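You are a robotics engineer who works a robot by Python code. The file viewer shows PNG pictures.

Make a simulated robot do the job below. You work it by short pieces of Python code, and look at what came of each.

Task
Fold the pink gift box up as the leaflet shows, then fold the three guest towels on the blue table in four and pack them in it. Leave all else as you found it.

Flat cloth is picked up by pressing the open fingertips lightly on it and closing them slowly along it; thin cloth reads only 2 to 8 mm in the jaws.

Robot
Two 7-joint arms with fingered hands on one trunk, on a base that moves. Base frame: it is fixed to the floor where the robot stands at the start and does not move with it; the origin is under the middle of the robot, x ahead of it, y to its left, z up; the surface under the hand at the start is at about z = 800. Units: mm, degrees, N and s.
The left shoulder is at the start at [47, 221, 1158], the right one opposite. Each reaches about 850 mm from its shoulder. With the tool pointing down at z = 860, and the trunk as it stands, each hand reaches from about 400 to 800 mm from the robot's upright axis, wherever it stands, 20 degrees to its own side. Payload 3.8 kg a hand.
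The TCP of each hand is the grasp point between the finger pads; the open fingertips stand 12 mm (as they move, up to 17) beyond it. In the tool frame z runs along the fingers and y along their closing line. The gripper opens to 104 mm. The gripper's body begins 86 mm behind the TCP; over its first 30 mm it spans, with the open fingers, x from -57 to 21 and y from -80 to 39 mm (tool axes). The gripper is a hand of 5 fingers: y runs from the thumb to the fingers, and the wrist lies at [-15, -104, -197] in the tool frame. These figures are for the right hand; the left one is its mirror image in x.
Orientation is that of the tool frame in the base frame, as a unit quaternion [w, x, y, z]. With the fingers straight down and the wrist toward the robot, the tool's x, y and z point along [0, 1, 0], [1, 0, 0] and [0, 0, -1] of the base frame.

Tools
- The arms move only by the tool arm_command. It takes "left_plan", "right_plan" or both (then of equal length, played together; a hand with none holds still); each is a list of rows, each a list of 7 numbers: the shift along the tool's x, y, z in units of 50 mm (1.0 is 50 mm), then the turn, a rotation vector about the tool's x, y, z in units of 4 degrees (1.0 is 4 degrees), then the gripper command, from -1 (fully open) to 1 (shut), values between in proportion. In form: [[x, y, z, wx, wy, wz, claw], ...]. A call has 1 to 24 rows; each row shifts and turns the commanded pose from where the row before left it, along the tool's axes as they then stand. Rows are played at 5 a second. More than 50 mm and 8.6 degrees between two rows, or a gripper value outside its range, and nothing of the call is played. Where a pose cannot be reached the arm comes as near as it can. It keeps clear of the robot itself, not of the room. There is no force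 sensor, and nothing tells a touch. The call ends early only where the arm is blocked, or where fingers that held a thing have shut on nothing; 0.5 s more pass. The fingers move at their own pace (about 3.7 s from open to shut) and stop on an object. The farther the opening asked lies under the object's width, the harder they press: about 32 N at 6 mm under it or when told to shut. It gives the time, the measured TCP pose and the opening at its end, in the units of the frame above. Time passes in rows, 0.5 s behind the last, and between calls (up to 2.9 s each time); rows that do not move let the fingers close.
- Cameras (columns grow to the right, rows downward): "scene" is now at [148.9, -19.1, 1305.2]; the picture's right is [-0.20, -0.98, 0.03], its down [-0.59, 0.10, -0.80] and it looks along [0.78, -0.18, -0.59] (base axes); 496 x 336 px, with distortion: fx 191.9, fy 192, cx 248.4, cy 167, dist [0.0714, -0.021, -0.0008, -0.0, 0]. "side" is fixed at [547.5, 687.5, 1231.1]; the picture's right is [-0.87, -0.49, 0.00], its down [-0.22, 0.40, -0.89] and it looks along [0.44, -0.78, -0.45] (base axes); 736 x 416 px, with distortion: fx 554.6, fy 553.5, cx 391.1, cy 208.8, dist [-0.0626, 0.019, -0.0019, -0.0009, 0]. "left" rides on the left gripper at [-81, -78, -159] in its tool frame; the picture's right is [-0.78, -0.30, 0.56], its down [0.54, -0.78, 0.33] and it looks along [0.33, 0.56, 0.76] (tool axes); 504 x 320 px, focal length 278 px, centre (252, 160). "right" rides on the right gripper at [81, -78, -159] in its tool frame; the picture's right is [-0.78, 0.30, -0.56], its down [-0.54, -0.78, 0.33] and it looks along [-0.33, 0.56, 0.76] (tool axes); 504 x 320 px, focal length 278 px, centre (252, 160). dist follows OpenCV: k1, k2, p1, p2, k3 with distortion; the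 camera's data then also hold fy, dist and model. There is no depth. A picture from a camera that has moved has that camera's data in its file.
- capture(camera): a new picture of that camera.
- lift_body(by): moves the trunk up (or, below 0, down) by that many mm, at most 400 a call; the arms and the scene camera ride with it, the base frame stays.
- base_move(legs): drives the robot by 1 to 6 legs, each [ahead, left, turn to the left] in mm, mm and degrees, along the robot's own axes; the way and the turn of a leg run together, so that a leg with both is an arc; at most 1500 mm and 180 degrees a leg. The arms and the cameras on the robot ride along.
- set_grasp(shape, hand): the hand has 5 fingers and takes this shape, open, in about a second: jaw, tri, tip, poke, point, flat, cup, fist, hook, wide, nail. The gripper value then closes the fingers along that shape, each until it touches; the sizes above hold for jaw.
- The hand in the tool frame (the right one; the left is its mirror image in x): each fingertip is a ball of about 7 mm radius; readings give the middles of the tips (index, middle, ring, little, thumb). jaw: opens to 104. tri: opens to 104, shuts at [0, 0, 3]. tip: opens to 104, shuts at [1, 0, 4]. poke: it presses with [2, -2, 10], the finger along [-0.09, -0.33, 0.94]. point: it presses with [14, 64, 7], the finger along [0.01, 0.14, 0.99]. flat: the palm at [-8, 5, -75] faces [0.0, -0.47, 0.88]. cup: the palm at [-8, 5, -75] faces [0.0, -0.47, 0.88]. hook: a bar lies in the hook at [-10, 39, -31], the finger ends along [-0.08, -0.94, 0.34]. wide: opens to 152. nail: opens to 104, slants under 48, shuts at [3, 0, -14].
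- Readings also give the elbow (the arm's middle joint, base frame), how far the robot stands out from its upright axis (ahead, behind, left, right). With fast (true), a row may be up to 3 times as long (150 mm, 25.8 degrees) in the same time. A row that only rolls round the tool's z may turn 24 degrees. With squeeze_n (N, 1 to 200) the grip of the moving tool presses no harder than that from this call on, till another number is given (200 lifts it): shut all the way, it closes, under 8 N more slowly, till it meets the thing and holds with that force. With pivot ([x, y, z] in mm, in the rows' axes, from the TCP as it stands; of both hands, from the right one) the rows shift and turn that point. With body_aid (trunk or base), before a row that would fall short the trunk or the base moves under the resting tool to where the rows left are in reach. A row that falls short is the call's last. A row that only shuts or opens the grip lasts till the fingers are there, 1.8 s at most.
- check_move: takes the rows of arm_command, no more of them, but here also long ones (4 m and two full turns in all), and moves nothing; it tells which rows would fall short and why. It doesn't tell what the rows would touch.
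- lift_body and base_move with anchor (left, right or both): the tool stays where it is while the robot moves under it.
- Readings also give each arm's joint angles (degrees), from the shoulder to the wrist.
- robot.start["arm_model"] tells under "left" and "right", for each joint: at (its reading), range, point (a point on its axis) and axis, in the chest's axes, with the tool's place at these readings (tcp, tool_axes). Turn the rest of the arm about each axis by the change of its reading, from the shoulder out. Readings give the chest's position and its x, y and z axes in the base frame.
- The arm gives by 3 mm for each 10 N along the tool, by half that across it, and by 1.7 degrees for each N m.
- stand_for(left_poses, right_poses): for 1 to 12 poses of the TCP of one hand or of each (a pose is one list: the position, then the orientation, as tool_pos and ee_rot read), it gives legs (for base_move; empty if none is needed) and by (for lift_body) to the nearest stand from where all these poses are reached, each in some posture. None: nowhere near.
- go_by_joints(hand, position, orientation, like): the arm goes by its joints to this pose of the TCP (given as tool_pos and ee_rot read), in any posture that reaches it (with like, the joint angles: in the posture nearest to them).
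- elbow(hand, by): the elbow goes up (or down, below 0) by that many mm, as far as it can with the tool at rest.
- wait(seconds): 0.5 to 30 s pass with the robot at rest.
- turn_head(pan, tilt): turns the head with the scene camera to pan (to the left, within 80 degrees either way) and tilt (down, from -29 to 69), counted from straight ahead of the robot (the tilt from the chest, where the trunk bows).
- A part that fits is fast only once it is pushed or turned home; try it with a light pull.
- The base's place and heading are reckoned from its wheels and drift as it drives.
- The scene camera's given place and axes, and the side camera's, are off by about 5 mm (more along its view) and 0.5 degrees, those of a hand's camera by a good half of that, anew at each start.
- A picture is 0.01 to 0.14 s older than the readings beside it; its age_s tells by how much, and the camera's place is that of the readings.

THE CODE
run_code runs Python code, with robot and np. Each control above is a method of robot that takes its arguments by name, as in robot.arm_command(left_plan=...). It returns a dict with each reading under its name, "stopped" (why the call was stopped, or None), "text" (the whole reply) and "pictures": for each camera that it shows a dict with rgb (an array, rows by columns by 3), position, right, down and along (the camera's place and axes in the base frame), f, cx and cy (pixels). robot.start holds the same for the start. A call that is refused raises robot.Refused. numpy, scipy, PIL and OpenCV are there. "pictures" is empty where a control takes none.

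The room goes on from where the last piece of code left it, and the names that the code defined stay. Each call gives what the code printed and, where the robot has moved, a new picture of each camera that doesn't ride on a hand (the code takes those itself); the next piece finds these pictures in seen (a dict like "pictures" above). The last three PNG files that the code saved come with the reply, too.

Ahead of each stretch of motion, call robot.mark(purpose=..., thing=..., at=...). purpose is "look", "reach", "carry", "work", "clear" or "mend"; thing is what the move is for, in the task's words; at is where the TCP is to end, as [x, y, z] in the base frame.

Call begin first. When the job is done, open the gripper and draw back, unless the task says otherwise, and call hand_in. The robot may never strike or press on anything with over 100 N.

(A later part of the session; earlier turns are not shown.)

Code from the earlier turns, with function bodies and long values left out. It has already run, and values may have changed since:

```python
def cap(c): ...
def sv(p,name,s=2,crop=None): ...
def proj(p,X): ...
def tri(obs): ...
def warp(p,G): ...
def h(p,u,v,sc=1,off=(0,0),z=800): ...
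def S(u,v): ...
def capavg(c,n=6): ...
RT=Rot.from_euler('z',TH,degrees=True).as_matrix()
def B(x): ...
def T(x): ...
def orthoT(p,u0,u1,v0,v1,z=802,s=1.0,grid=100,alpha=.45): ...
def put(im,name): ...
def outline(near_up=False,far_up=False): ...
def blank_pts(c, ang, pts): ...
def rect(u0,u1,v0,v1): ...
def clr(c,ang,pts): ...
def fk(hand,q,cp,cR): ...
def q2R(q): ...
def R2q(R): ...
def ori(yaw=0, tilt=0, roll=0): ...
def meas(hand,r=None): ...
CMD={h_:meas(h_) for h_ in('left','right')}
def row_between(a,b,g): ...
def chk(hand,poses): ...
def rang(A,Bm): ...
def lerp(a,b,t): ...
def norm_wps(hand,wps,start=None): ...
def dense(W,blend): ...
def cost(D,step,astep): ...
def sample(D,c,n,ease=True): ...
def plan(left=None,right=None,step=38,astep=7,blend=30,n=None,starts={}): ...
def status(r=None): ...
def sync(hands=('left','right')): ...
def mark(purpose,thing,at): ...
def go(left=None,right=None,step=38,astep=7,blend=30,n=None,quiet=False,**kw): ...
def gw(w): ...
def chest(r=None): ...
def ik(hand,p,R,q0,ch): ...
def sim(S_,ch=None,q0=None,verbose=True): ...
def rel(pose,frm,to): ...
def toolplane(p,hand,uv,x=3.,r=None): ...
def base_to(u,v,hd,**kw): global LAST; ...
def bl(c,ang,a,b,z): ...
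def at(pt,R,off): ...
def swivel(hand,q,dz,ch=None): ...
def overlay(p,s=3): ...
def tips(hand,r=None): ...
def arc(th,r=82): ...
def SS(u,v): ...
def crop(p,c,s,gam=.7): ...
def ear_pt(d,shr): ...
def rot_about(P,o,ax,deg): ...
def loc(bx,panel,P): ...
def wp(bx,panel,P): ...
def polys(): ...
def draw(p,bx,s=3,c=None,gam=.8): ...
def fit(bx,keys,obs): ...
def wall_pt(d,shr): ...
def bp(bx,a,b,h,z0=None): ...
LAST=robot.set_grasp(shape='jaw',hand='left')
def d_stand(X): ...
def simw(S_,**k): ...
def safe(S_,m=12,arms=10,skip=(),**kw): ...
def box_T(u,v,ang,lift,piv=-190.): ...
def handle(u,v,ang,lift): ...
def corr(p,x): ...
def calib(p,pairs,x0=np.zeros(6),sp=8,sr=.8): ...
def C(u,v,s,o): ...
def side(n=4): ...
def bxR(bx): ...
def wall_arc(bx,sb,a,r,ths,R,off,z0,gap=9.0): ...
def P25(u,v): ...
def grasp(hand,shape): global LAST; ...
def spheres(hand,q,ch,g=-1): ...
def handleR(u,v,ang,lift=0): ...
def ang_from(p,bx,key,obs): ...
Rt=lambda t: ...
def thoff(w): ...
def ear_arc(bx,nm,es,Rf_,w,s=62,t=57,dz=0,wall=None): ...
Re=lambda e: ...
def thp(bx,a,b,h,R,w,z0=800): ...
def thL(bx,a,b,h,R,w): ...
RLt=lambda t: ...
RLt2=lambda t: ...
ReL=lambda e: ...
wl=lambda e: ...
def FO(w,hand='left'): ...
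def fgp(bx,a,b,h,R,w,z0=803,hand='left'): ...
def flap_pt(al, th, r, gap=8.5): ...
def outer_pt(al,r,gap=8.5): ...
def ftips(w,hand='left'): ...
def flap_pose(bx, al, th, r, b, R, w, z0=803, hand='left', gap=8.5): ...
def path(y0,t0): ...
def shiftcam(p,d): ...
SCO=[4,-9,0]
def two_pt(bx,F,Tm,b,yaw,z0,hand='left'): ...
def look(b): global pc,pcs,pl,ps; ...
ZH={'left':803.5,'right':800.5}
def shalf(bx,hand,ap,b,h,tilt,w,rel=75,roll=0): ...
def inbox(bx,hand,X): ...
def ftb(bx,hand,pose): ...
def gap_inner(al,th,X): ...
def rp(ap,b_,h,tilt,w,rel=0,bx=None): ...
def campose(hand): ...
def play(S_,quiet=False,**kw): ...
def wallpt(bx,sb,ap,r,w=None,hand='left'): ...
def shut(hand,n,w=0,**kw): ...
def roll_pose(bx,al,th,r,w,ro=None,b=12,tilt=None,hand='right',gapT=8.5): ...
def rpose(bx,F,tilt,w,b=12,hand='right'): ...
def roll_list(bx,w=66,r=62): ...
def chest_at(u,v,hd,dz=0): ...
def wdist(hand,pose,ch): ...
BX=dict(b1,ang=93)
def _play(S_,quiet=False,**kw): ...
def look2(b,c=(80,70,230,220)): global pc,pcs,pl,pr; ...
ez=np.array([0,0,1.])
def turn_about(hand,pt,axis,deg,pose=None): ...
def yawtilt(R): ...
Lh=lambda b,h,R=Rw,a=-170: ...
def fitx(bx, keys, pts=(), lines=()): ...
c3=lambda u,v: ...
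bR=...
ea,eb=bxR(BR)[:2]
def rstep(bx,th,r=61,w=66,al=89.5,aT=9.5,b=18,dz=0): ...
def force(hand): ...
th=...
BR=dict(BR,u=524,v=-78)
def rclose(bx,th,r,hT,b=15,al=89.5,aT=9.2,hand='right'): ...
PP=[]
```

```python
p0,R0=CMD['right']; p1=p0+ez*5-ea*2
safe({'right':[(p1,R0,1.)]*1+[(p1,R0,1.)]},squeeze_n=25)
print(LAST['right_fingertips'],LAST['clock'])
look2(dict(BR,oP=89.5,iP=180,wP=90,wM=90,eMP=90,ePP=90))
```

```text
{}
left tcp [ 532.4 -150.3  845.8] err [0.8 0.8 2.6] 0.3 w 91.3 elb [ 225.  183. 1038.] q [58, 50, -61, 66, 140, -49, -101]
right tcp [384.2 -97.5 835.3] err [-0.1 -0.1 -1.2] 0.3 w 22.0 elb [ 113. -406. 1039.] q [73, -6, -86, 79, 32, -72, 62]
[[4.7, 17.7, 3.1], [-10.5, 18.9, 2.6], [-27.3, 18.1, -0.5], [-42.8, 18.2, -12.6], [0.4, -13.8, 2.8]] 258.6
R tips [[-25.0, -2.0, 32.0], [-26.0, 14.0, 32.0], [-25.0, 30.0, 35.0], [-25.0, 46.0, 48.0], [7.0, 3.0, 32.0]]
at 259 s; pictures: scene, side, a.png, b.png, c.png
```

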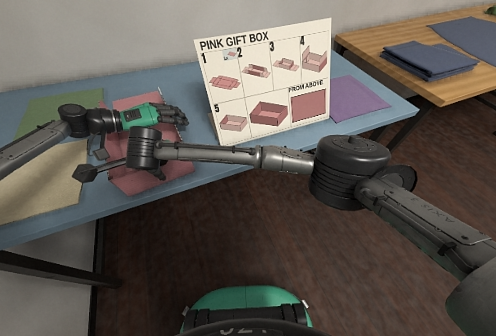

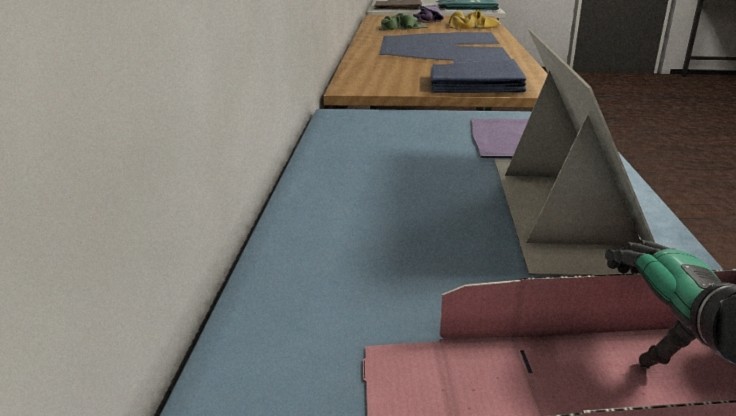

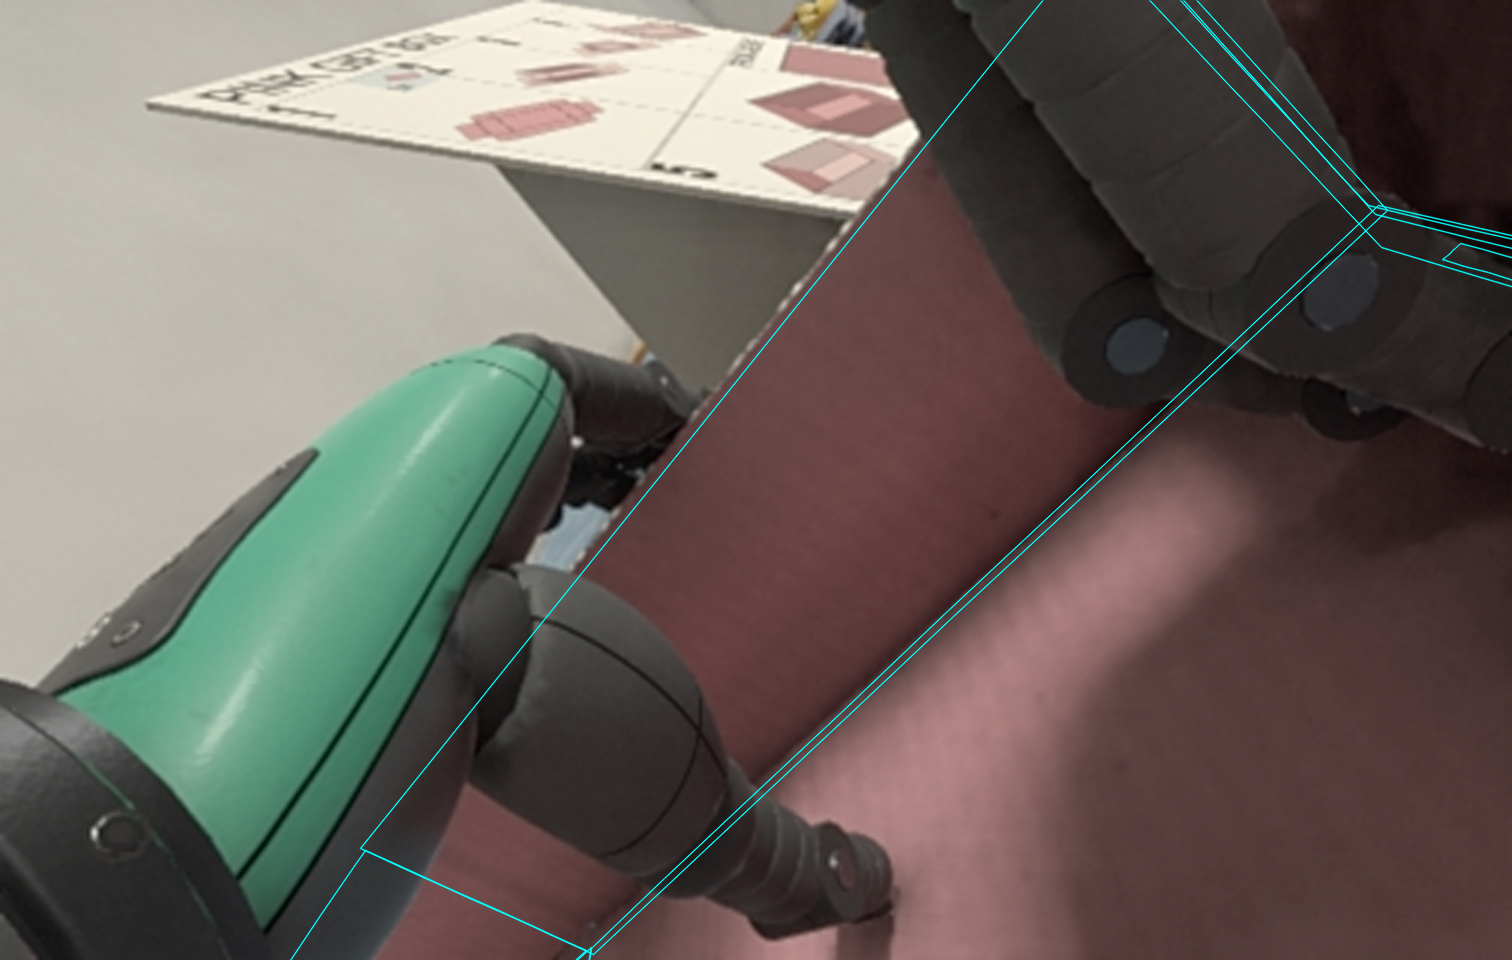

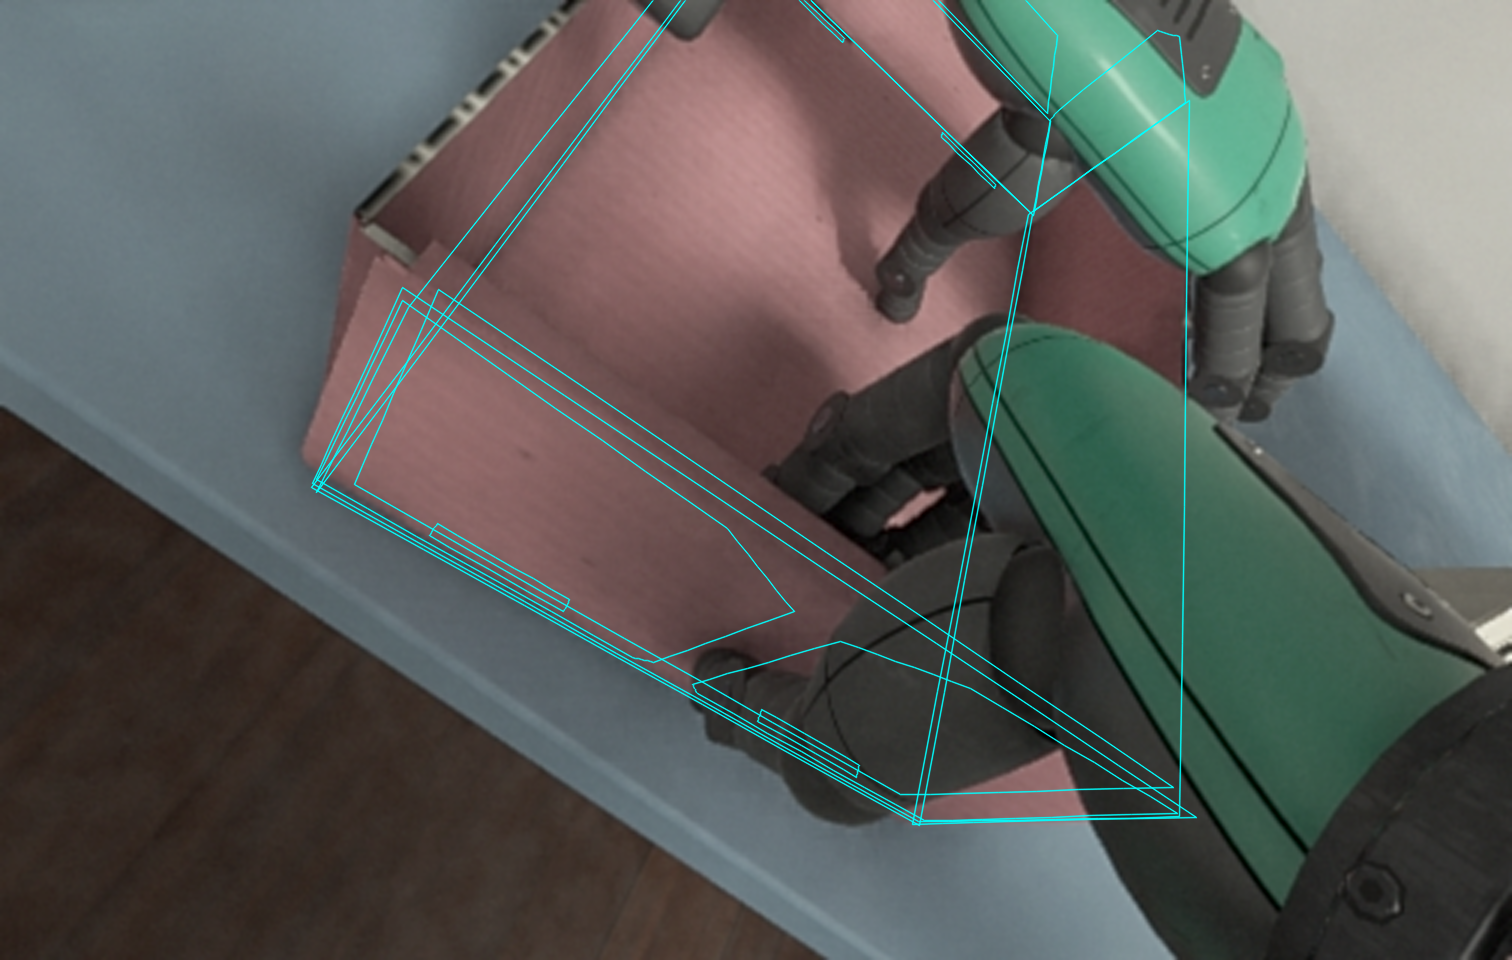

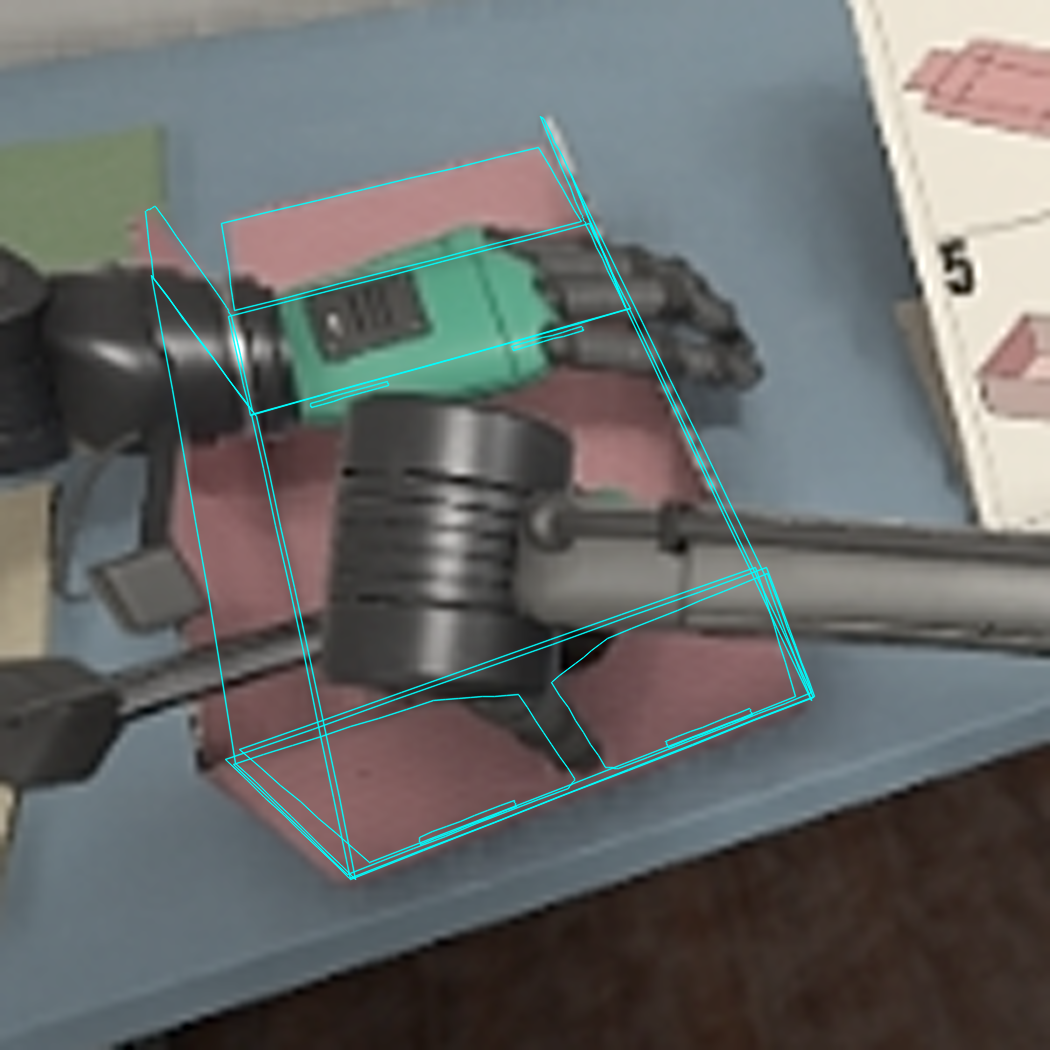

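```python
safe({'right':[(CMD['right'][0],CMD['right'][1],1.)]},squeeze_n=33)
print(LAST['right_fingertips'],LAST['clock'])
pr=capavg('right',3); put(crop(pr,(95,55,175,165),9,.8),'a.png'); pl=capavg('left',3); put(crop(pl,(380,0,504,200),5,.4),'b.png')
```

```text
{}
left tcp [ 533.  -150.5  846.1] err [1.4 0.6 2.9] 0.3 w 91.3 elb [ 225.  183. 1038.] q [58, 50, -61, 66, 140, -49, -101]
right tcp [384.2 -96.8 834.7] err [-0.1  0.6 -1.8] 0.1 w 15.2 elb [ 113. -405. 1039.] q [73, -6, -86, 79, 33, -72, 62]
[[3.8, 12.3, 2.6], [-10.3, 13.0, 0.3], [-27.2, 13.3, -1.9], [-42.8, 14.1, -12.6], [-0.2, -7.0, 0.1]] 261.7
at 262 s; pictures: scene, side, a.png, b.png
```

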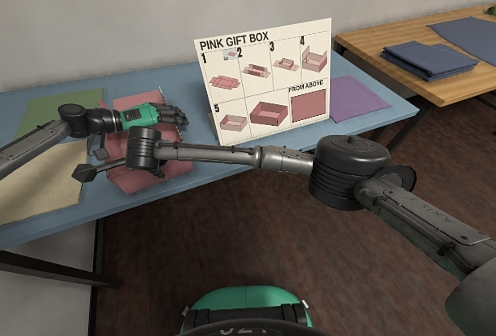

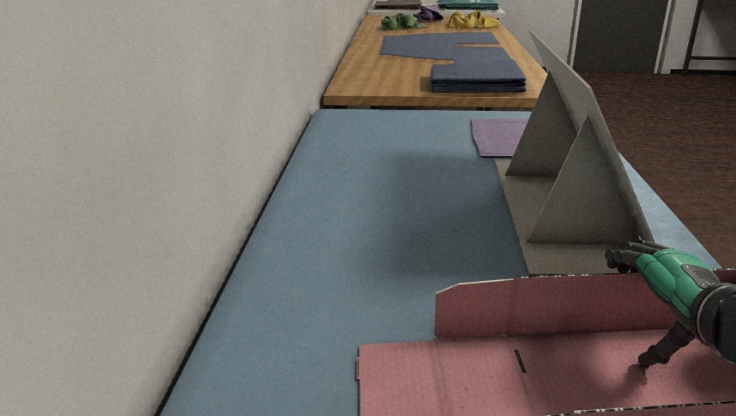

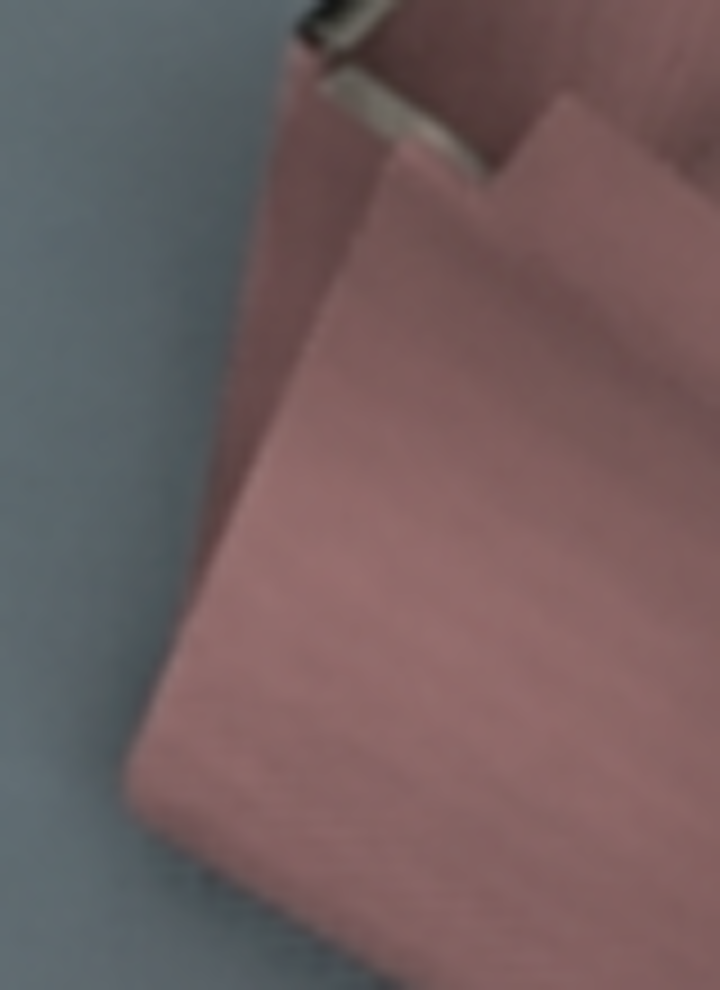

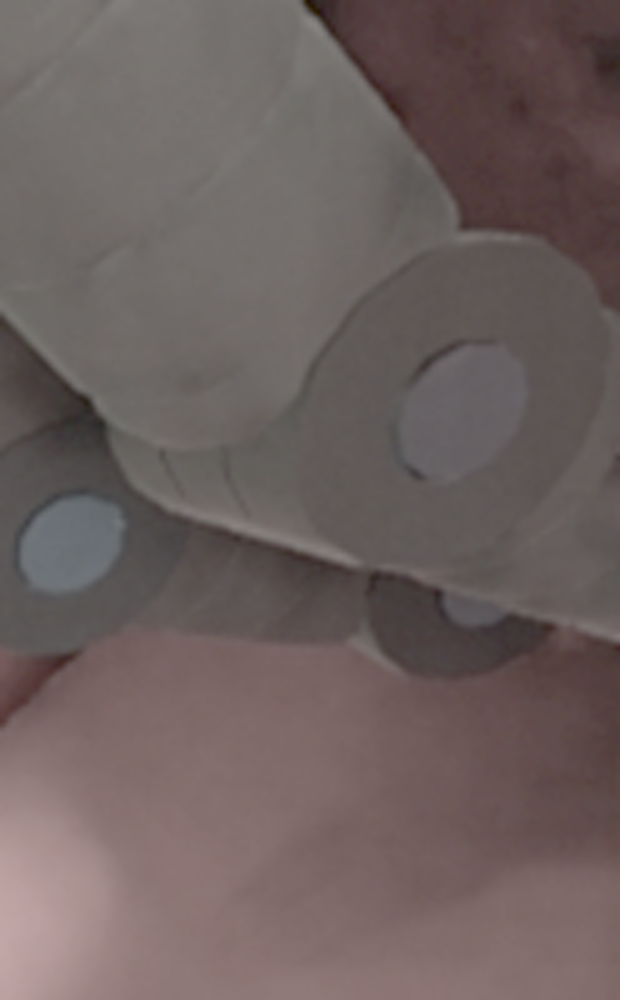

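```python
p0,R0=CMD['right']; p1=p0-ez*14
mark('work','pink gift box: press the inner wall top down',p1)
safe(plan(right=[(p1,R0,1.)],n=4))
print(LAST['right_fingertips'],[l for l in LAST['text'].split('\n') if l.split(':')[0] not in robot.start])
pr=capavg('right',3); put(crop(pr,(95,35,175,145),9,.8),'a.png'); put(draw(pr,dict(BR,oP=89.5,iP=180,wP=90,wM=90,eMP=90,ePP=90),3),'b.png')
print(inbox(BR,'right',tips('right')).round())
```

```text
{}
left tcp [ 531.1 -150.9  846.1] err [-0.5  0.2  2.9] 0.2 w 91.3 elb [ 224.  182. 1038.] q [58, 50, -61, 66, 140, -49, -101]
right tcp [385.  -96.5 833. ] err [ 0.7  0.9 10.5] 0.6 w 9.5 elb [ 113. -405. 1036.] q [72, -6, -86, 78, 32, -71, 62]
[[5.9, 11.4, 4.0], [-10.2, 11.6, 2.1], [-27.0, 11.5, -1.8], [-43.2, 10.7, -12.7], [-1.2, -7.0, 0.9]] ["right joints allow a turn about the tool's z of: [40.0, -90.0]"]
[[-19.  -4.  29.]
 [-19.  12.  30.]
 [-19.  29.  34.]
 [-18.  45.  45.]
 [ -1.   3.  32.]]
at 264 s; pictures: scene, side, a.png, b.png
```

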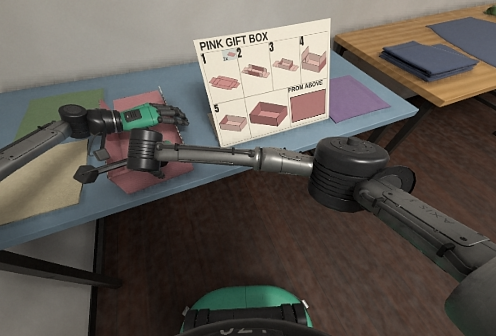

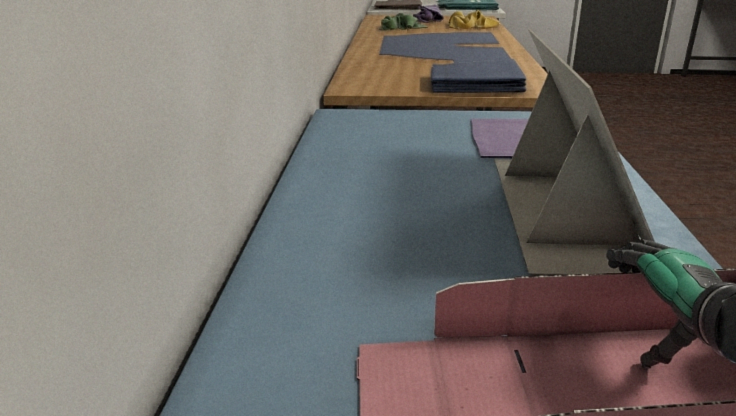

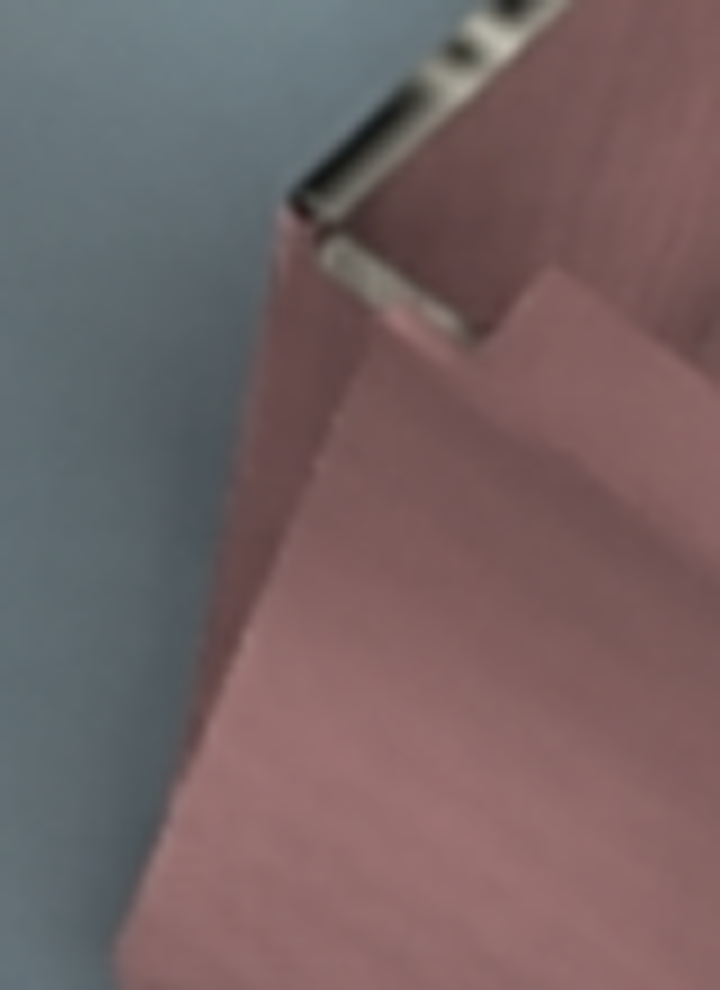

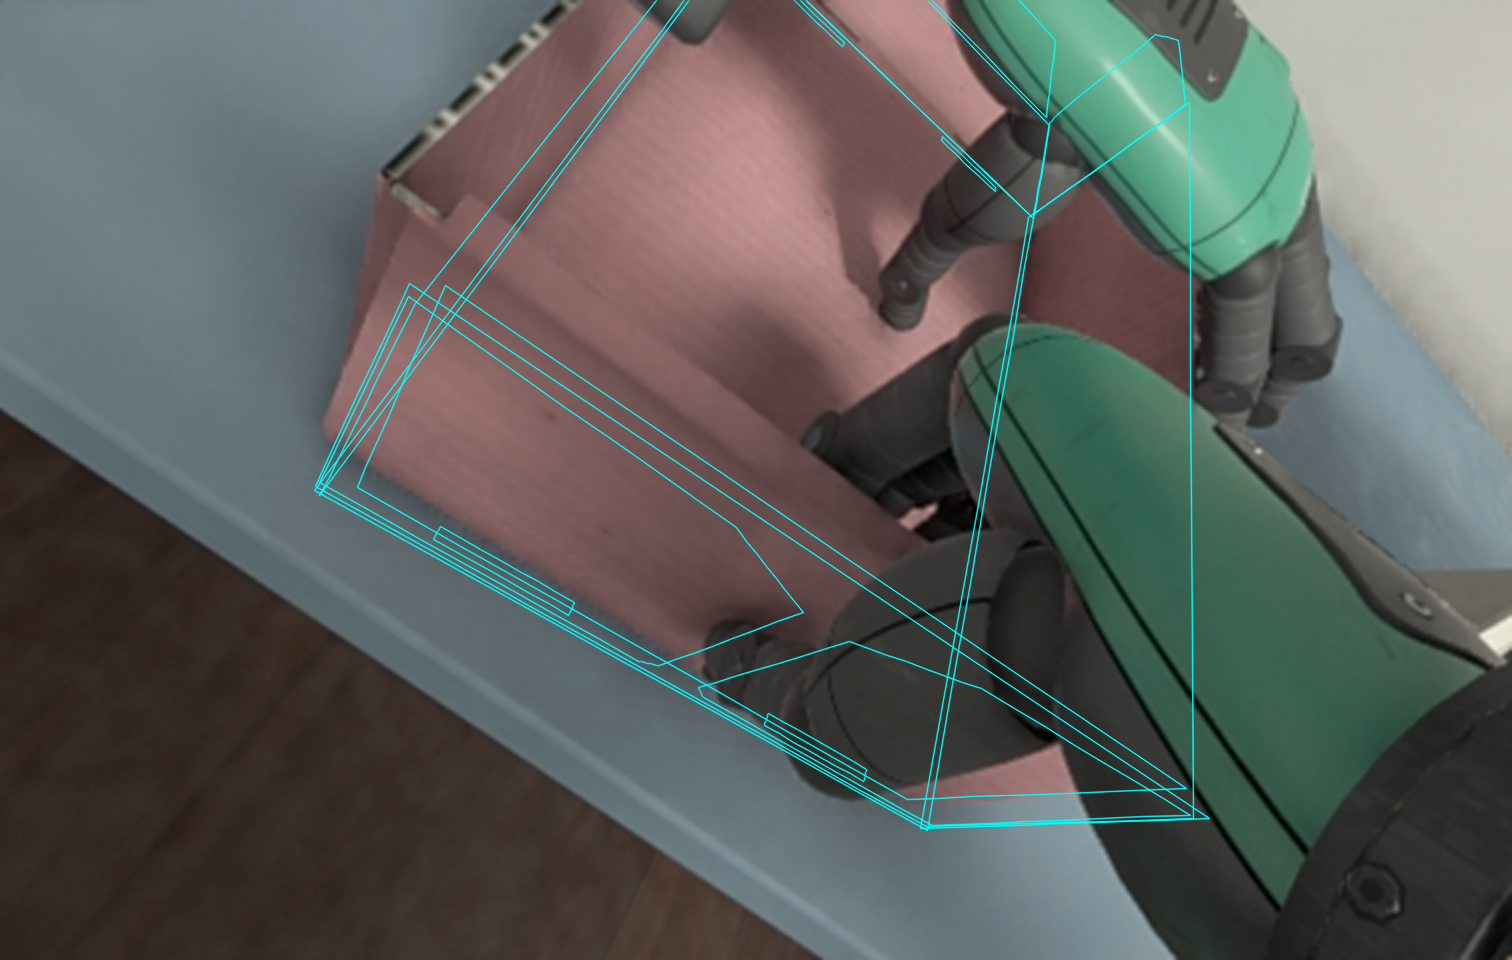

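```python
obsR=[(pr,'b',(149.5,-93,-2),c3(323,430)),(pr,'oP',(230,-93,-3),c3(403,217)),(pr,'wM',(147,-175,-3),c3(381,174)),(pr,'b',(-138,30.5),c3(945,122))]
bR=fitx(dict(BR,oP=90,iP=180,wM=84,wP=88),['u','v','ang','wM','oP'],obsR,[(pr,'wM',(0,-175,-3),(100,-175,-3),[c3(560,0)]),(pr,'b',(149.5,0,-2),(149.5,50,-2),[c3(690,668)])])
BR=bR; print(inbox(BR,'right',tips('right')).round())
put(draw(pr,dict(BR,eMP=90,ePP=90),3),'b.png')
def campose(hand,p,R):
    sx=1 if hand=='right' else -1; q=dict(pl if hand=='left' else pr); p0,R0=meas(hand); base=cap(hand)
    M=RT@R@R0.T@RT.T; q=dict(base); q['position']=B(p)+M@(np.array(base['position'])-B(p0))
    for k in('right','down','along'): q[k]=M@np.array(base[k])
    return q
for a,b,h,yaw,tilt,roll in((-170,20,110,-90,15,0),(-170,0,130,-90,10,-15),(-180,-40,140,-90,10,-10),(-170,20,90,-90,10,-20)):
    p=bp(BR,148+a,b,h,803.5); R=ori(yaw,tilt,roll); q=campose('left',p,R)
    print((a,b,h,yaw,tilt,roll),inbox(BR,'left',T(q['position'])).round(),proj(q,B(wp(BR,'b',[(140,-66),(140,-30),(140,30),(140,66)]))).round().tolist(),round(wdist('left',(p,R),chest())))
```

```text
{'u': 536.2, 'v': -73.4, 'ang': 95.4, 'wM': 86.6, 'oP': 89.1} res px [-1.6 -0.1  0.3  0.3  0.1  0.1 -0.3  2.5 -0.2  3.4]
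[[-7.  3. 29.]
 [-7. 19. 30.]
 [-7. 36. 34.]
 [-7. 52. 45.]
 [12. 10. 32.]]
(-170, 20, 110, -90, 15, 0) [[-101. -105.  243.]] [[647.0, 250.0], [573.0, 201.0], [491.0, 147.0], [456.0, 123.0]] 588
(-170, 0, 130, -90, 10, -15) [[-139. -109.  289.]] [[515.0, 258.0], [478.0, 222.0], [430.0, 175.0], [407.0, 153.0]] 628
(-180, -40, 140, -90, 10, -10) [[-135. -150.  295.]] [[499.0, 206.0], [466.0, 177.0], [423.0, 139.0], [402.0, 121.0]] 621
(-170, 20, 90, -90, 10, -20) [[-153.  -88.  252.]] [[540.0, 276.0], [495.0, 232.0], [438.0, 178.0], [412.0, 153.0]] 650
at 266 s; pictures: b.png
```

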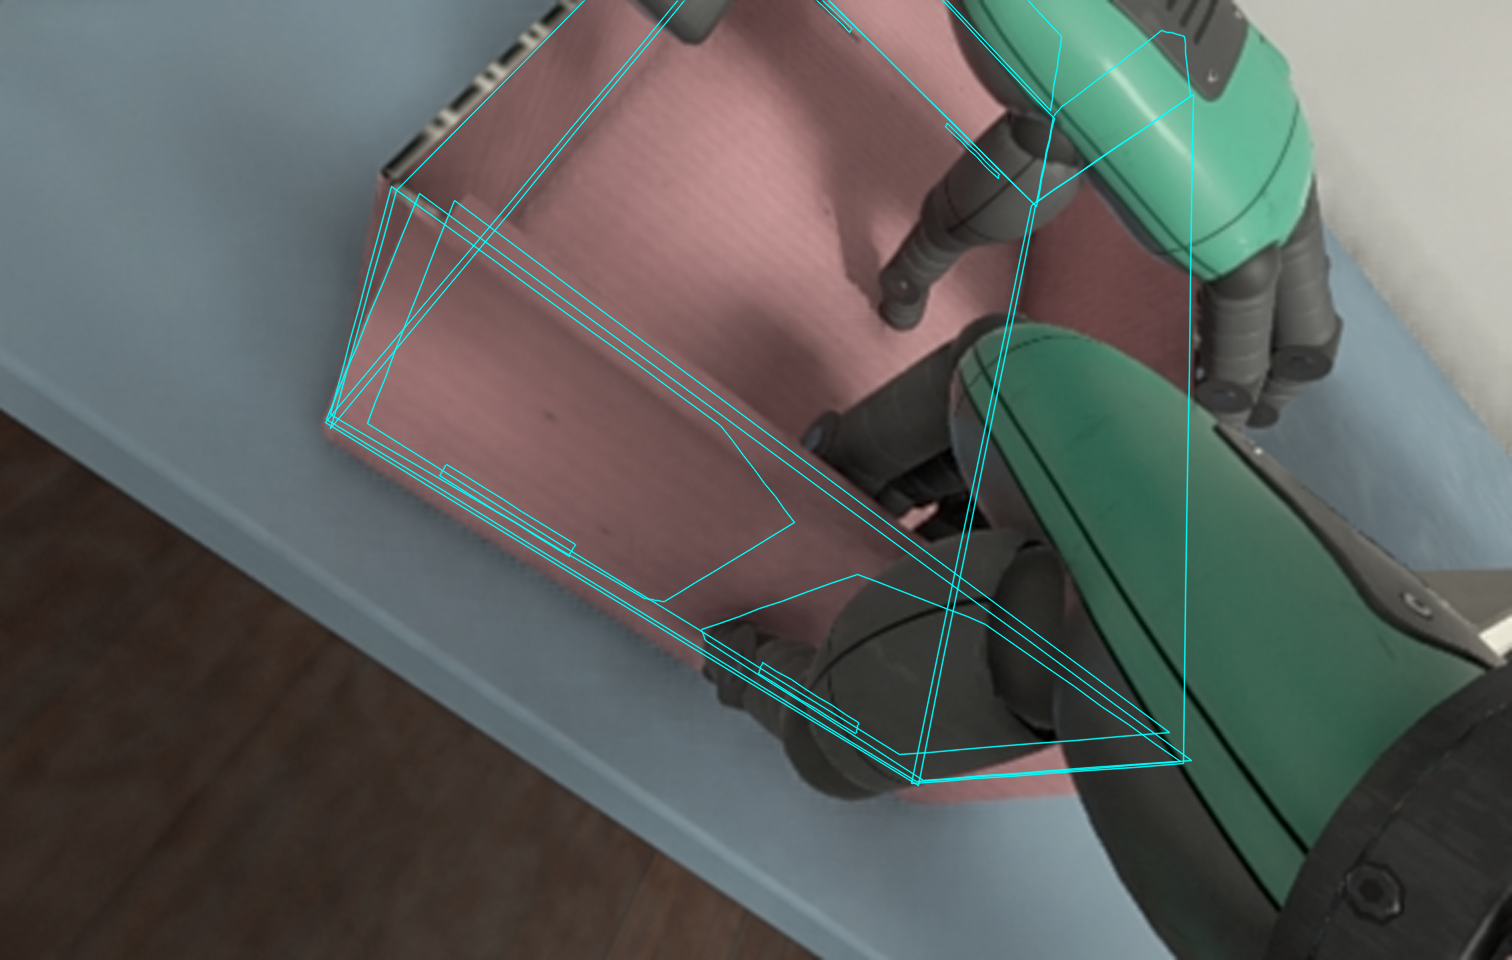

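```python
BR=dict(BR,u=530,v=-77); BL=dict(BR)
p=bp(BL,148-150,-75,135,803.5); R=ori(-90,6,-7); q=campose('left',p,R)
print(inbox(BL,'left',T(q['position'])).round(),proj(q,B(wp(BL,'b',[(140,-66),(140,-30),(140,30),(140,66)]))).round().tolist(),round(wdist('left',(p,R),chest())))
p0,R0=CMD['left']
S5=plan(left=[(p0+ez*40,R0),(p0+ez*85-eb*35,ori(-88,18,3)),(p,R)],step=30,blend=25)
for s in S5['left']: print(ftb(BL,'left',s)[[0,3,4]].round().tolist())
n=len(S5['left']); pR,RR=CMD['right']
S5['right']=[(pR+ez*8*min(1,(i+1)/2),RR,1.) for i in range(n)]
mark('clear','pink gift box',p)
safe(S5)
pl=capavg('left',4); put(crop(pl,(370,70,504,240),7,.5),'a.png'); put(draw(pl,dict(BL,eMP=90,ePP=90),3),'b.png')
```

```text
[[ -97. -176.  294.]] [[438.0, 175.0], [413.0, 150.0], [378.0, 117.0], [361.0, 100.0]] 576
[[-128.0, 126.0, 81.0], [-172.0, 115.0, 108.0], [-152.0, 25.0, 24.0]]
[[-129.0, 122.0, 106.0], [-174.0, 112.0, 133.0], [-151.0, 19.0, 51.0]]
[[-130.0, 111.0, 123.0], [-176.0, 103.0, 147.0], [-149.0, 3.0, 76.0]]
[[-132.0, 95.0, 135.0], [-179.0, 90.0, 157.0], [-147.0, -16.0, 97.0]]
[[-133.0, 71.0, 139.0], [-182.0, 67.0, 159.0], [-148.0, -43.0, 109.0]]
[[-135.0, 45.0, 139.0], [-185.0, 42.0, 157.0], [-150.0, -71.0, 114.0]]
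[[-137.0, 18.0, 139.0], [-187.0, 17.0, 155.0], [-152.0, -98.0, 119.0]]
[[-138.0, -5.0, 139.0], [-189.0, -4.0, 153.0], [-153.0, -121.0, 124.0]]
[[-139.0, -17.0, 138.0], [-190.0, -16.0, 153.0], [-154.0, -134.0, 126.0]]
{}
left tcp [525.   -1.8 938.8] err [0.  0.3 0.3] 0.3 w 100.6 elb [ 243.  197. 1120.] q [83, 57, -71, 56, 123, -84, -72]
right tcp [385.3 -96.5 833.8] err [1.  0.9 3.3] 0.3 w 9.2 elb [ 113. -405. 1037.] q [72, -6, -86, 78, 32, -72, 62]
at 270 s; pictures: scene, side, a.png, b.png
```

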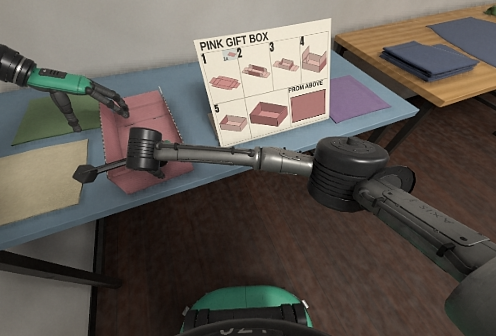

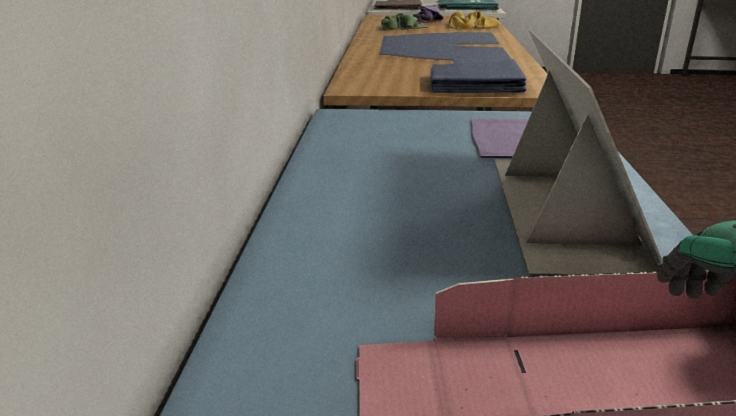

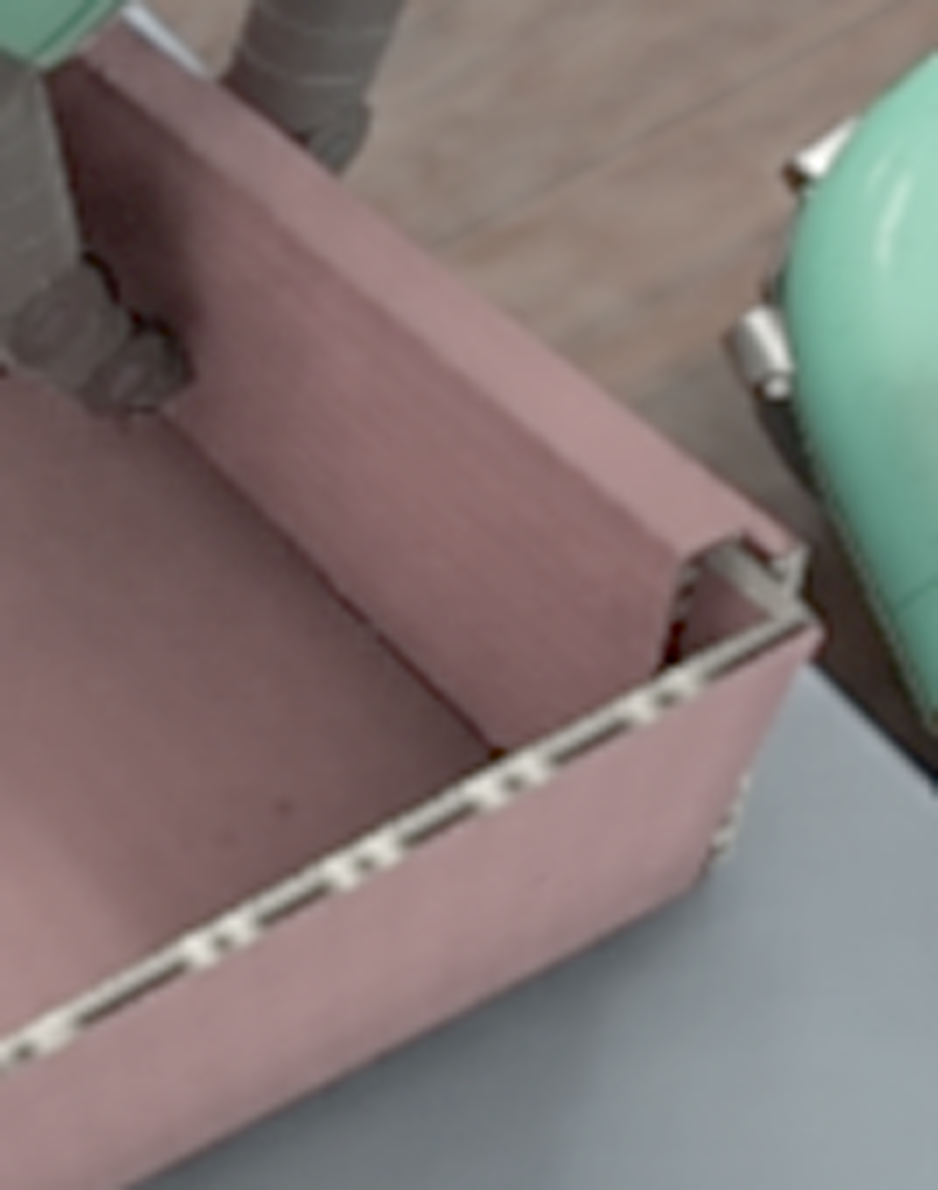

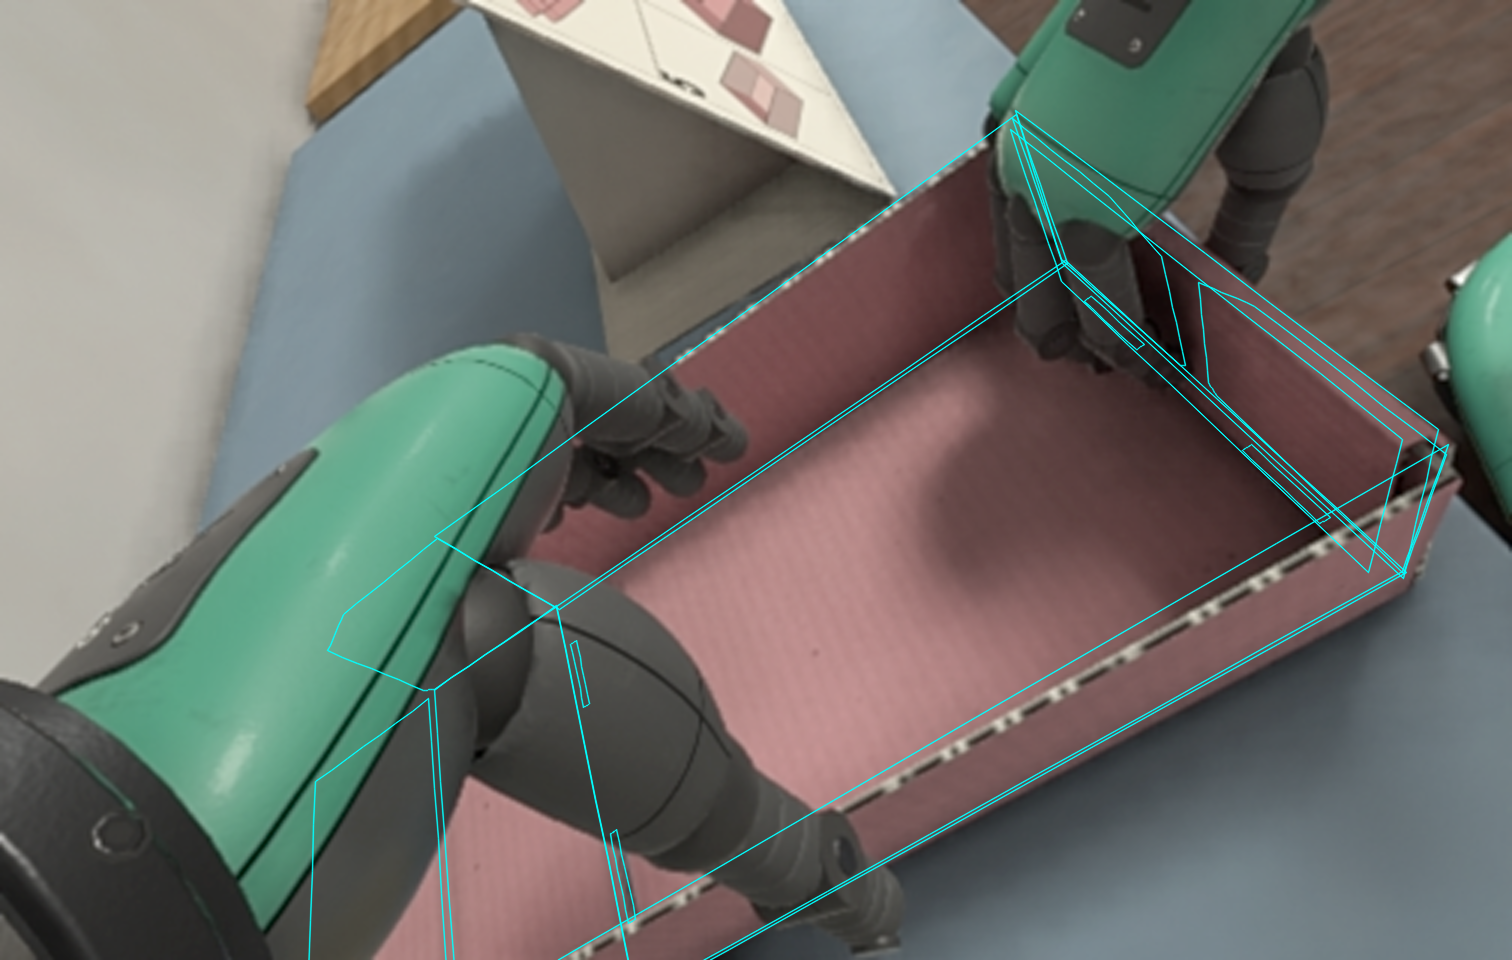

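```python
B2=dict(BX,u=528,v=-100,ang=90,z=803.5,wP=86,wM=86,ePP=0,eMP=0,ePM=90,eMM=90,oP=0,iP=0,oM=90,iM=180)
es=[-10,10,30,50,70,90,110,130,150,172]
Lear=ear_arc(B2,'eMP',es,ReL,64); Rear=ear_arc(B2,'ePP',es,Re,64)
Rhold=(bp(B2,148-95,95,45,800.5),ori(90,0)); Rs1=(np.array([450,-190,833.]),ori(95,0)); Rg2=(np.array([357,0,845.]),ori(5,0))
Lp2=(bp(B2,148-150,0,9,803.5),ori(-90,1))
RL2=roll_list(B2); Rpre2=rpose(B2,flap_pt(52,66,62,26),46,66)
Rfl=[thp(B2,148+130*np.cos(np.radians(a)),65,130*np.sin(np.radians(a))-9,ori(70,55),90) for a in(0,30,60,90)]
for u,v,hd in((-110,-150,-7),(-110,-130,-5),(-100,-150,-8),(-110,-110,-3),(-100,-120,-6),(-122,-148,-8)):
    ch=chest_at(u,v,hd); f=lambda h,L:[round(wdist(h,P,ch)) for P in L]
    print(u,v,hd,'Lear',min(f('left',Lear)),'Lp',f('left',[Lp2]),'R',f('right',[Rs1,Rg2,Rhold]),'Rear',min(f('right',Rear)),'Rfl',f('right',Rfl),'roll',f('right',[Rpre2]+RL2[:2]))
```

```text
71 86 [-30. 118.] [31. 66.] 40
77 92 [-45. 108.] [24. 66.] 31
79 102 [-52.  95.] [20. 57.] 28
82 117 [-56.  75.] [13. 34.] 31
-110 -150 -7 Lear 318 Lp [605] R [586, 508, 598] Rear 378 Rfl [413, 384, 399, 451] roll [366, 386, 406]
-110 -130 -5 Lear 325 Lp [615] R [576, 488, 588] Rear 368 Rfl [407, 377, 391, 443] roll [347, 368, 388]
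-100 -150 -8 Lear 307 Lp [592] R [580, 504, 592] Rear 373 Rfl [409, 379, 394, 446] roll [363, 383, 403]
-110 -110 -3 Lear 333 Lp [625] R [566, 468, 578] Rear 357 Rfl [402, 371, 385, 436] roll [329, 350, 371]
-100 -120 -6 Lear 314 Lp [603] R [569, 477, 581] Rear 361 Rfl [403, 372, 386, 438] roll [338, 358, 379]
-122 -148 -8 Lear 325 Lp [613] R [601, 518, 613] Rear 392 Rfl [425, 397, 413, 466] roll [373, 393, 415]
at 270 s; pictures: none, as the robot has not moved
```

```python
mark('carry','pink gift box: turn it round',Rs1[0])
base_to(-104,-150,-8,anchor='right')
p0,R0=CMD['right']; y0=yawtilt(R0)[0]; print(y0)
Rw_=[(p0+ez*12,ori(y0,3)),((p0+Rs1[0])/2+ez*14,ori((y0+96)/2,3)),(Rs1[0]+ez*13,ori(94,3)),(Rs1[0]+ez*1,ori(96,0))]
Lpark=(np.array([370,130,1010.]),ori(-68,34),gw(64))
S6=plan(right=Rw_,left=[(CMD['left'][0]+[-10,5,55],ori(-75,15),gw(64)),Lpark],step=22,astep=6,blend=10)
q=sim(S6); print(chk('right',Rw_)); print(chk('left',[Lpark[:2]]))
```

```text
leg [17.7  2.1] 11.8
base [-108.6 -151.2    0. ] -8.4 None [630.0, 370.0, 540.0, 330.0]
left tcp [501.4 120.3 938.7] err [0. 0. 0.] 0.0 w 100.6 elb [ 185.  261. 1120.] q [83, 57, -71, 57, 123, -83, -72]
right tcp [ 386.3 -100.3  834. ] err [0. 0. 0.] 0.0 w 9.2 elb [ 166. -434. 1030.] q [71, 10, -84, 94, 30, -79, 70]
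6.3
17 rows {'left ik': (0, 16, ''), 'left stand': (337, 0, 'fing'), 'left table': (211, 0, 'knuck'), 'left wall': (61, 16, 'upper'), 'right ik': (0, 16, ''), 'right stand': (32, 16, 'wrist'), 'right table': (99, 16, 'knuck'), 'right wall': (478, 0, 'cam'), 'arms': (168, 0, 'fing/knuck')}
   left [ 86. 102. -87. 105. 163. -55. -88.] elbow [ -13.  354. 1165.]
   right [ 79.   9. -77.  50. 105. -71. -73.] elbow [ 182. -435. 1069.]
every row is in reach
right fingertips at the last pose, as now bent (base frame): [[475.0, 45.0, 829.0], [489.0, 55.0, 831.0], [504.0, 63.0, 834.0], [516.0, 72.0, 845.0], [490.0, 33.0, 832.0]]
every row is in reach
left fingertips at the last pose, as now bent (base frame): [[303.0, 249.0, 1042.0], [315.0, 261.0, 1040.0], [324.0, 274.0, 1044.0], [325.0, 295.0, 1058.0], [233.0, 317.0, 976.0]]
at 272 s; pictures: scene, side
```

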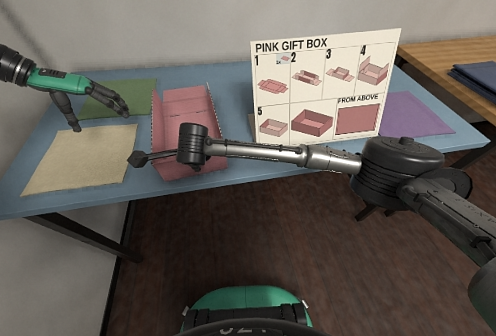

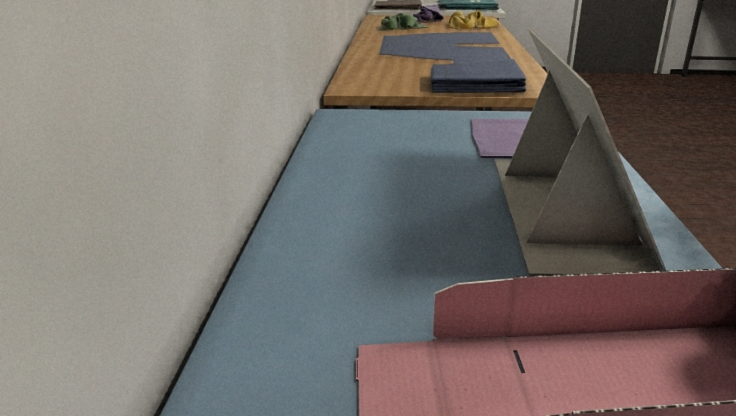

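```python
Rs1=(np.array([447,-178,833.5]),ori(92,0))
Rw_=[(p0+ez*12,ori(y0,3)),((p0+Rs1[0])/2+ez*15,ori((y0+92)/2,3)),(Rs1[0]+ez*13,ori(91,3)),(Rs1[0],ori(92,0))]
Lpark=(np.array([425,115,1005.]),ori(-68,27),gw(64))
S6=plan(right=Rw_,left=[(CMD['left'][0]+[-10,0,55],ori(-75,15),gw(64)),Lpark],step=22,astep=6,blend=10)
mark('carry','pink gift box: turn it round',Rs1[0])
safe(S6)
pc=capavg('scene',4); pcs=shiftcam(pc,SCO); put(crop(pc,(40,70,300,220),5,.8),'c.png'); pl=cap('left'); sv(pl,'a.png',2); pr=cap('right'); sv(pr,'b.png',2)
```

```text
{}
left tcp [ 425.7  114.4 1005.2] err [ 0.7 -0.6  0.2] 0.1 w 64.7 elb [  48.  345. 1155.] q [67, 90, -63, 96, 150, -56, -75]
right tcp [ 447.  -178.   834.4] err [ 0.  -0.   0.9] 0.3 w 8.6 elb [ 178. -439. 1061.] q [77, 10, -75, 54, 100, -69, -66]
at 277 s; pictures: scene, side, c.png, a.png, b.png
```

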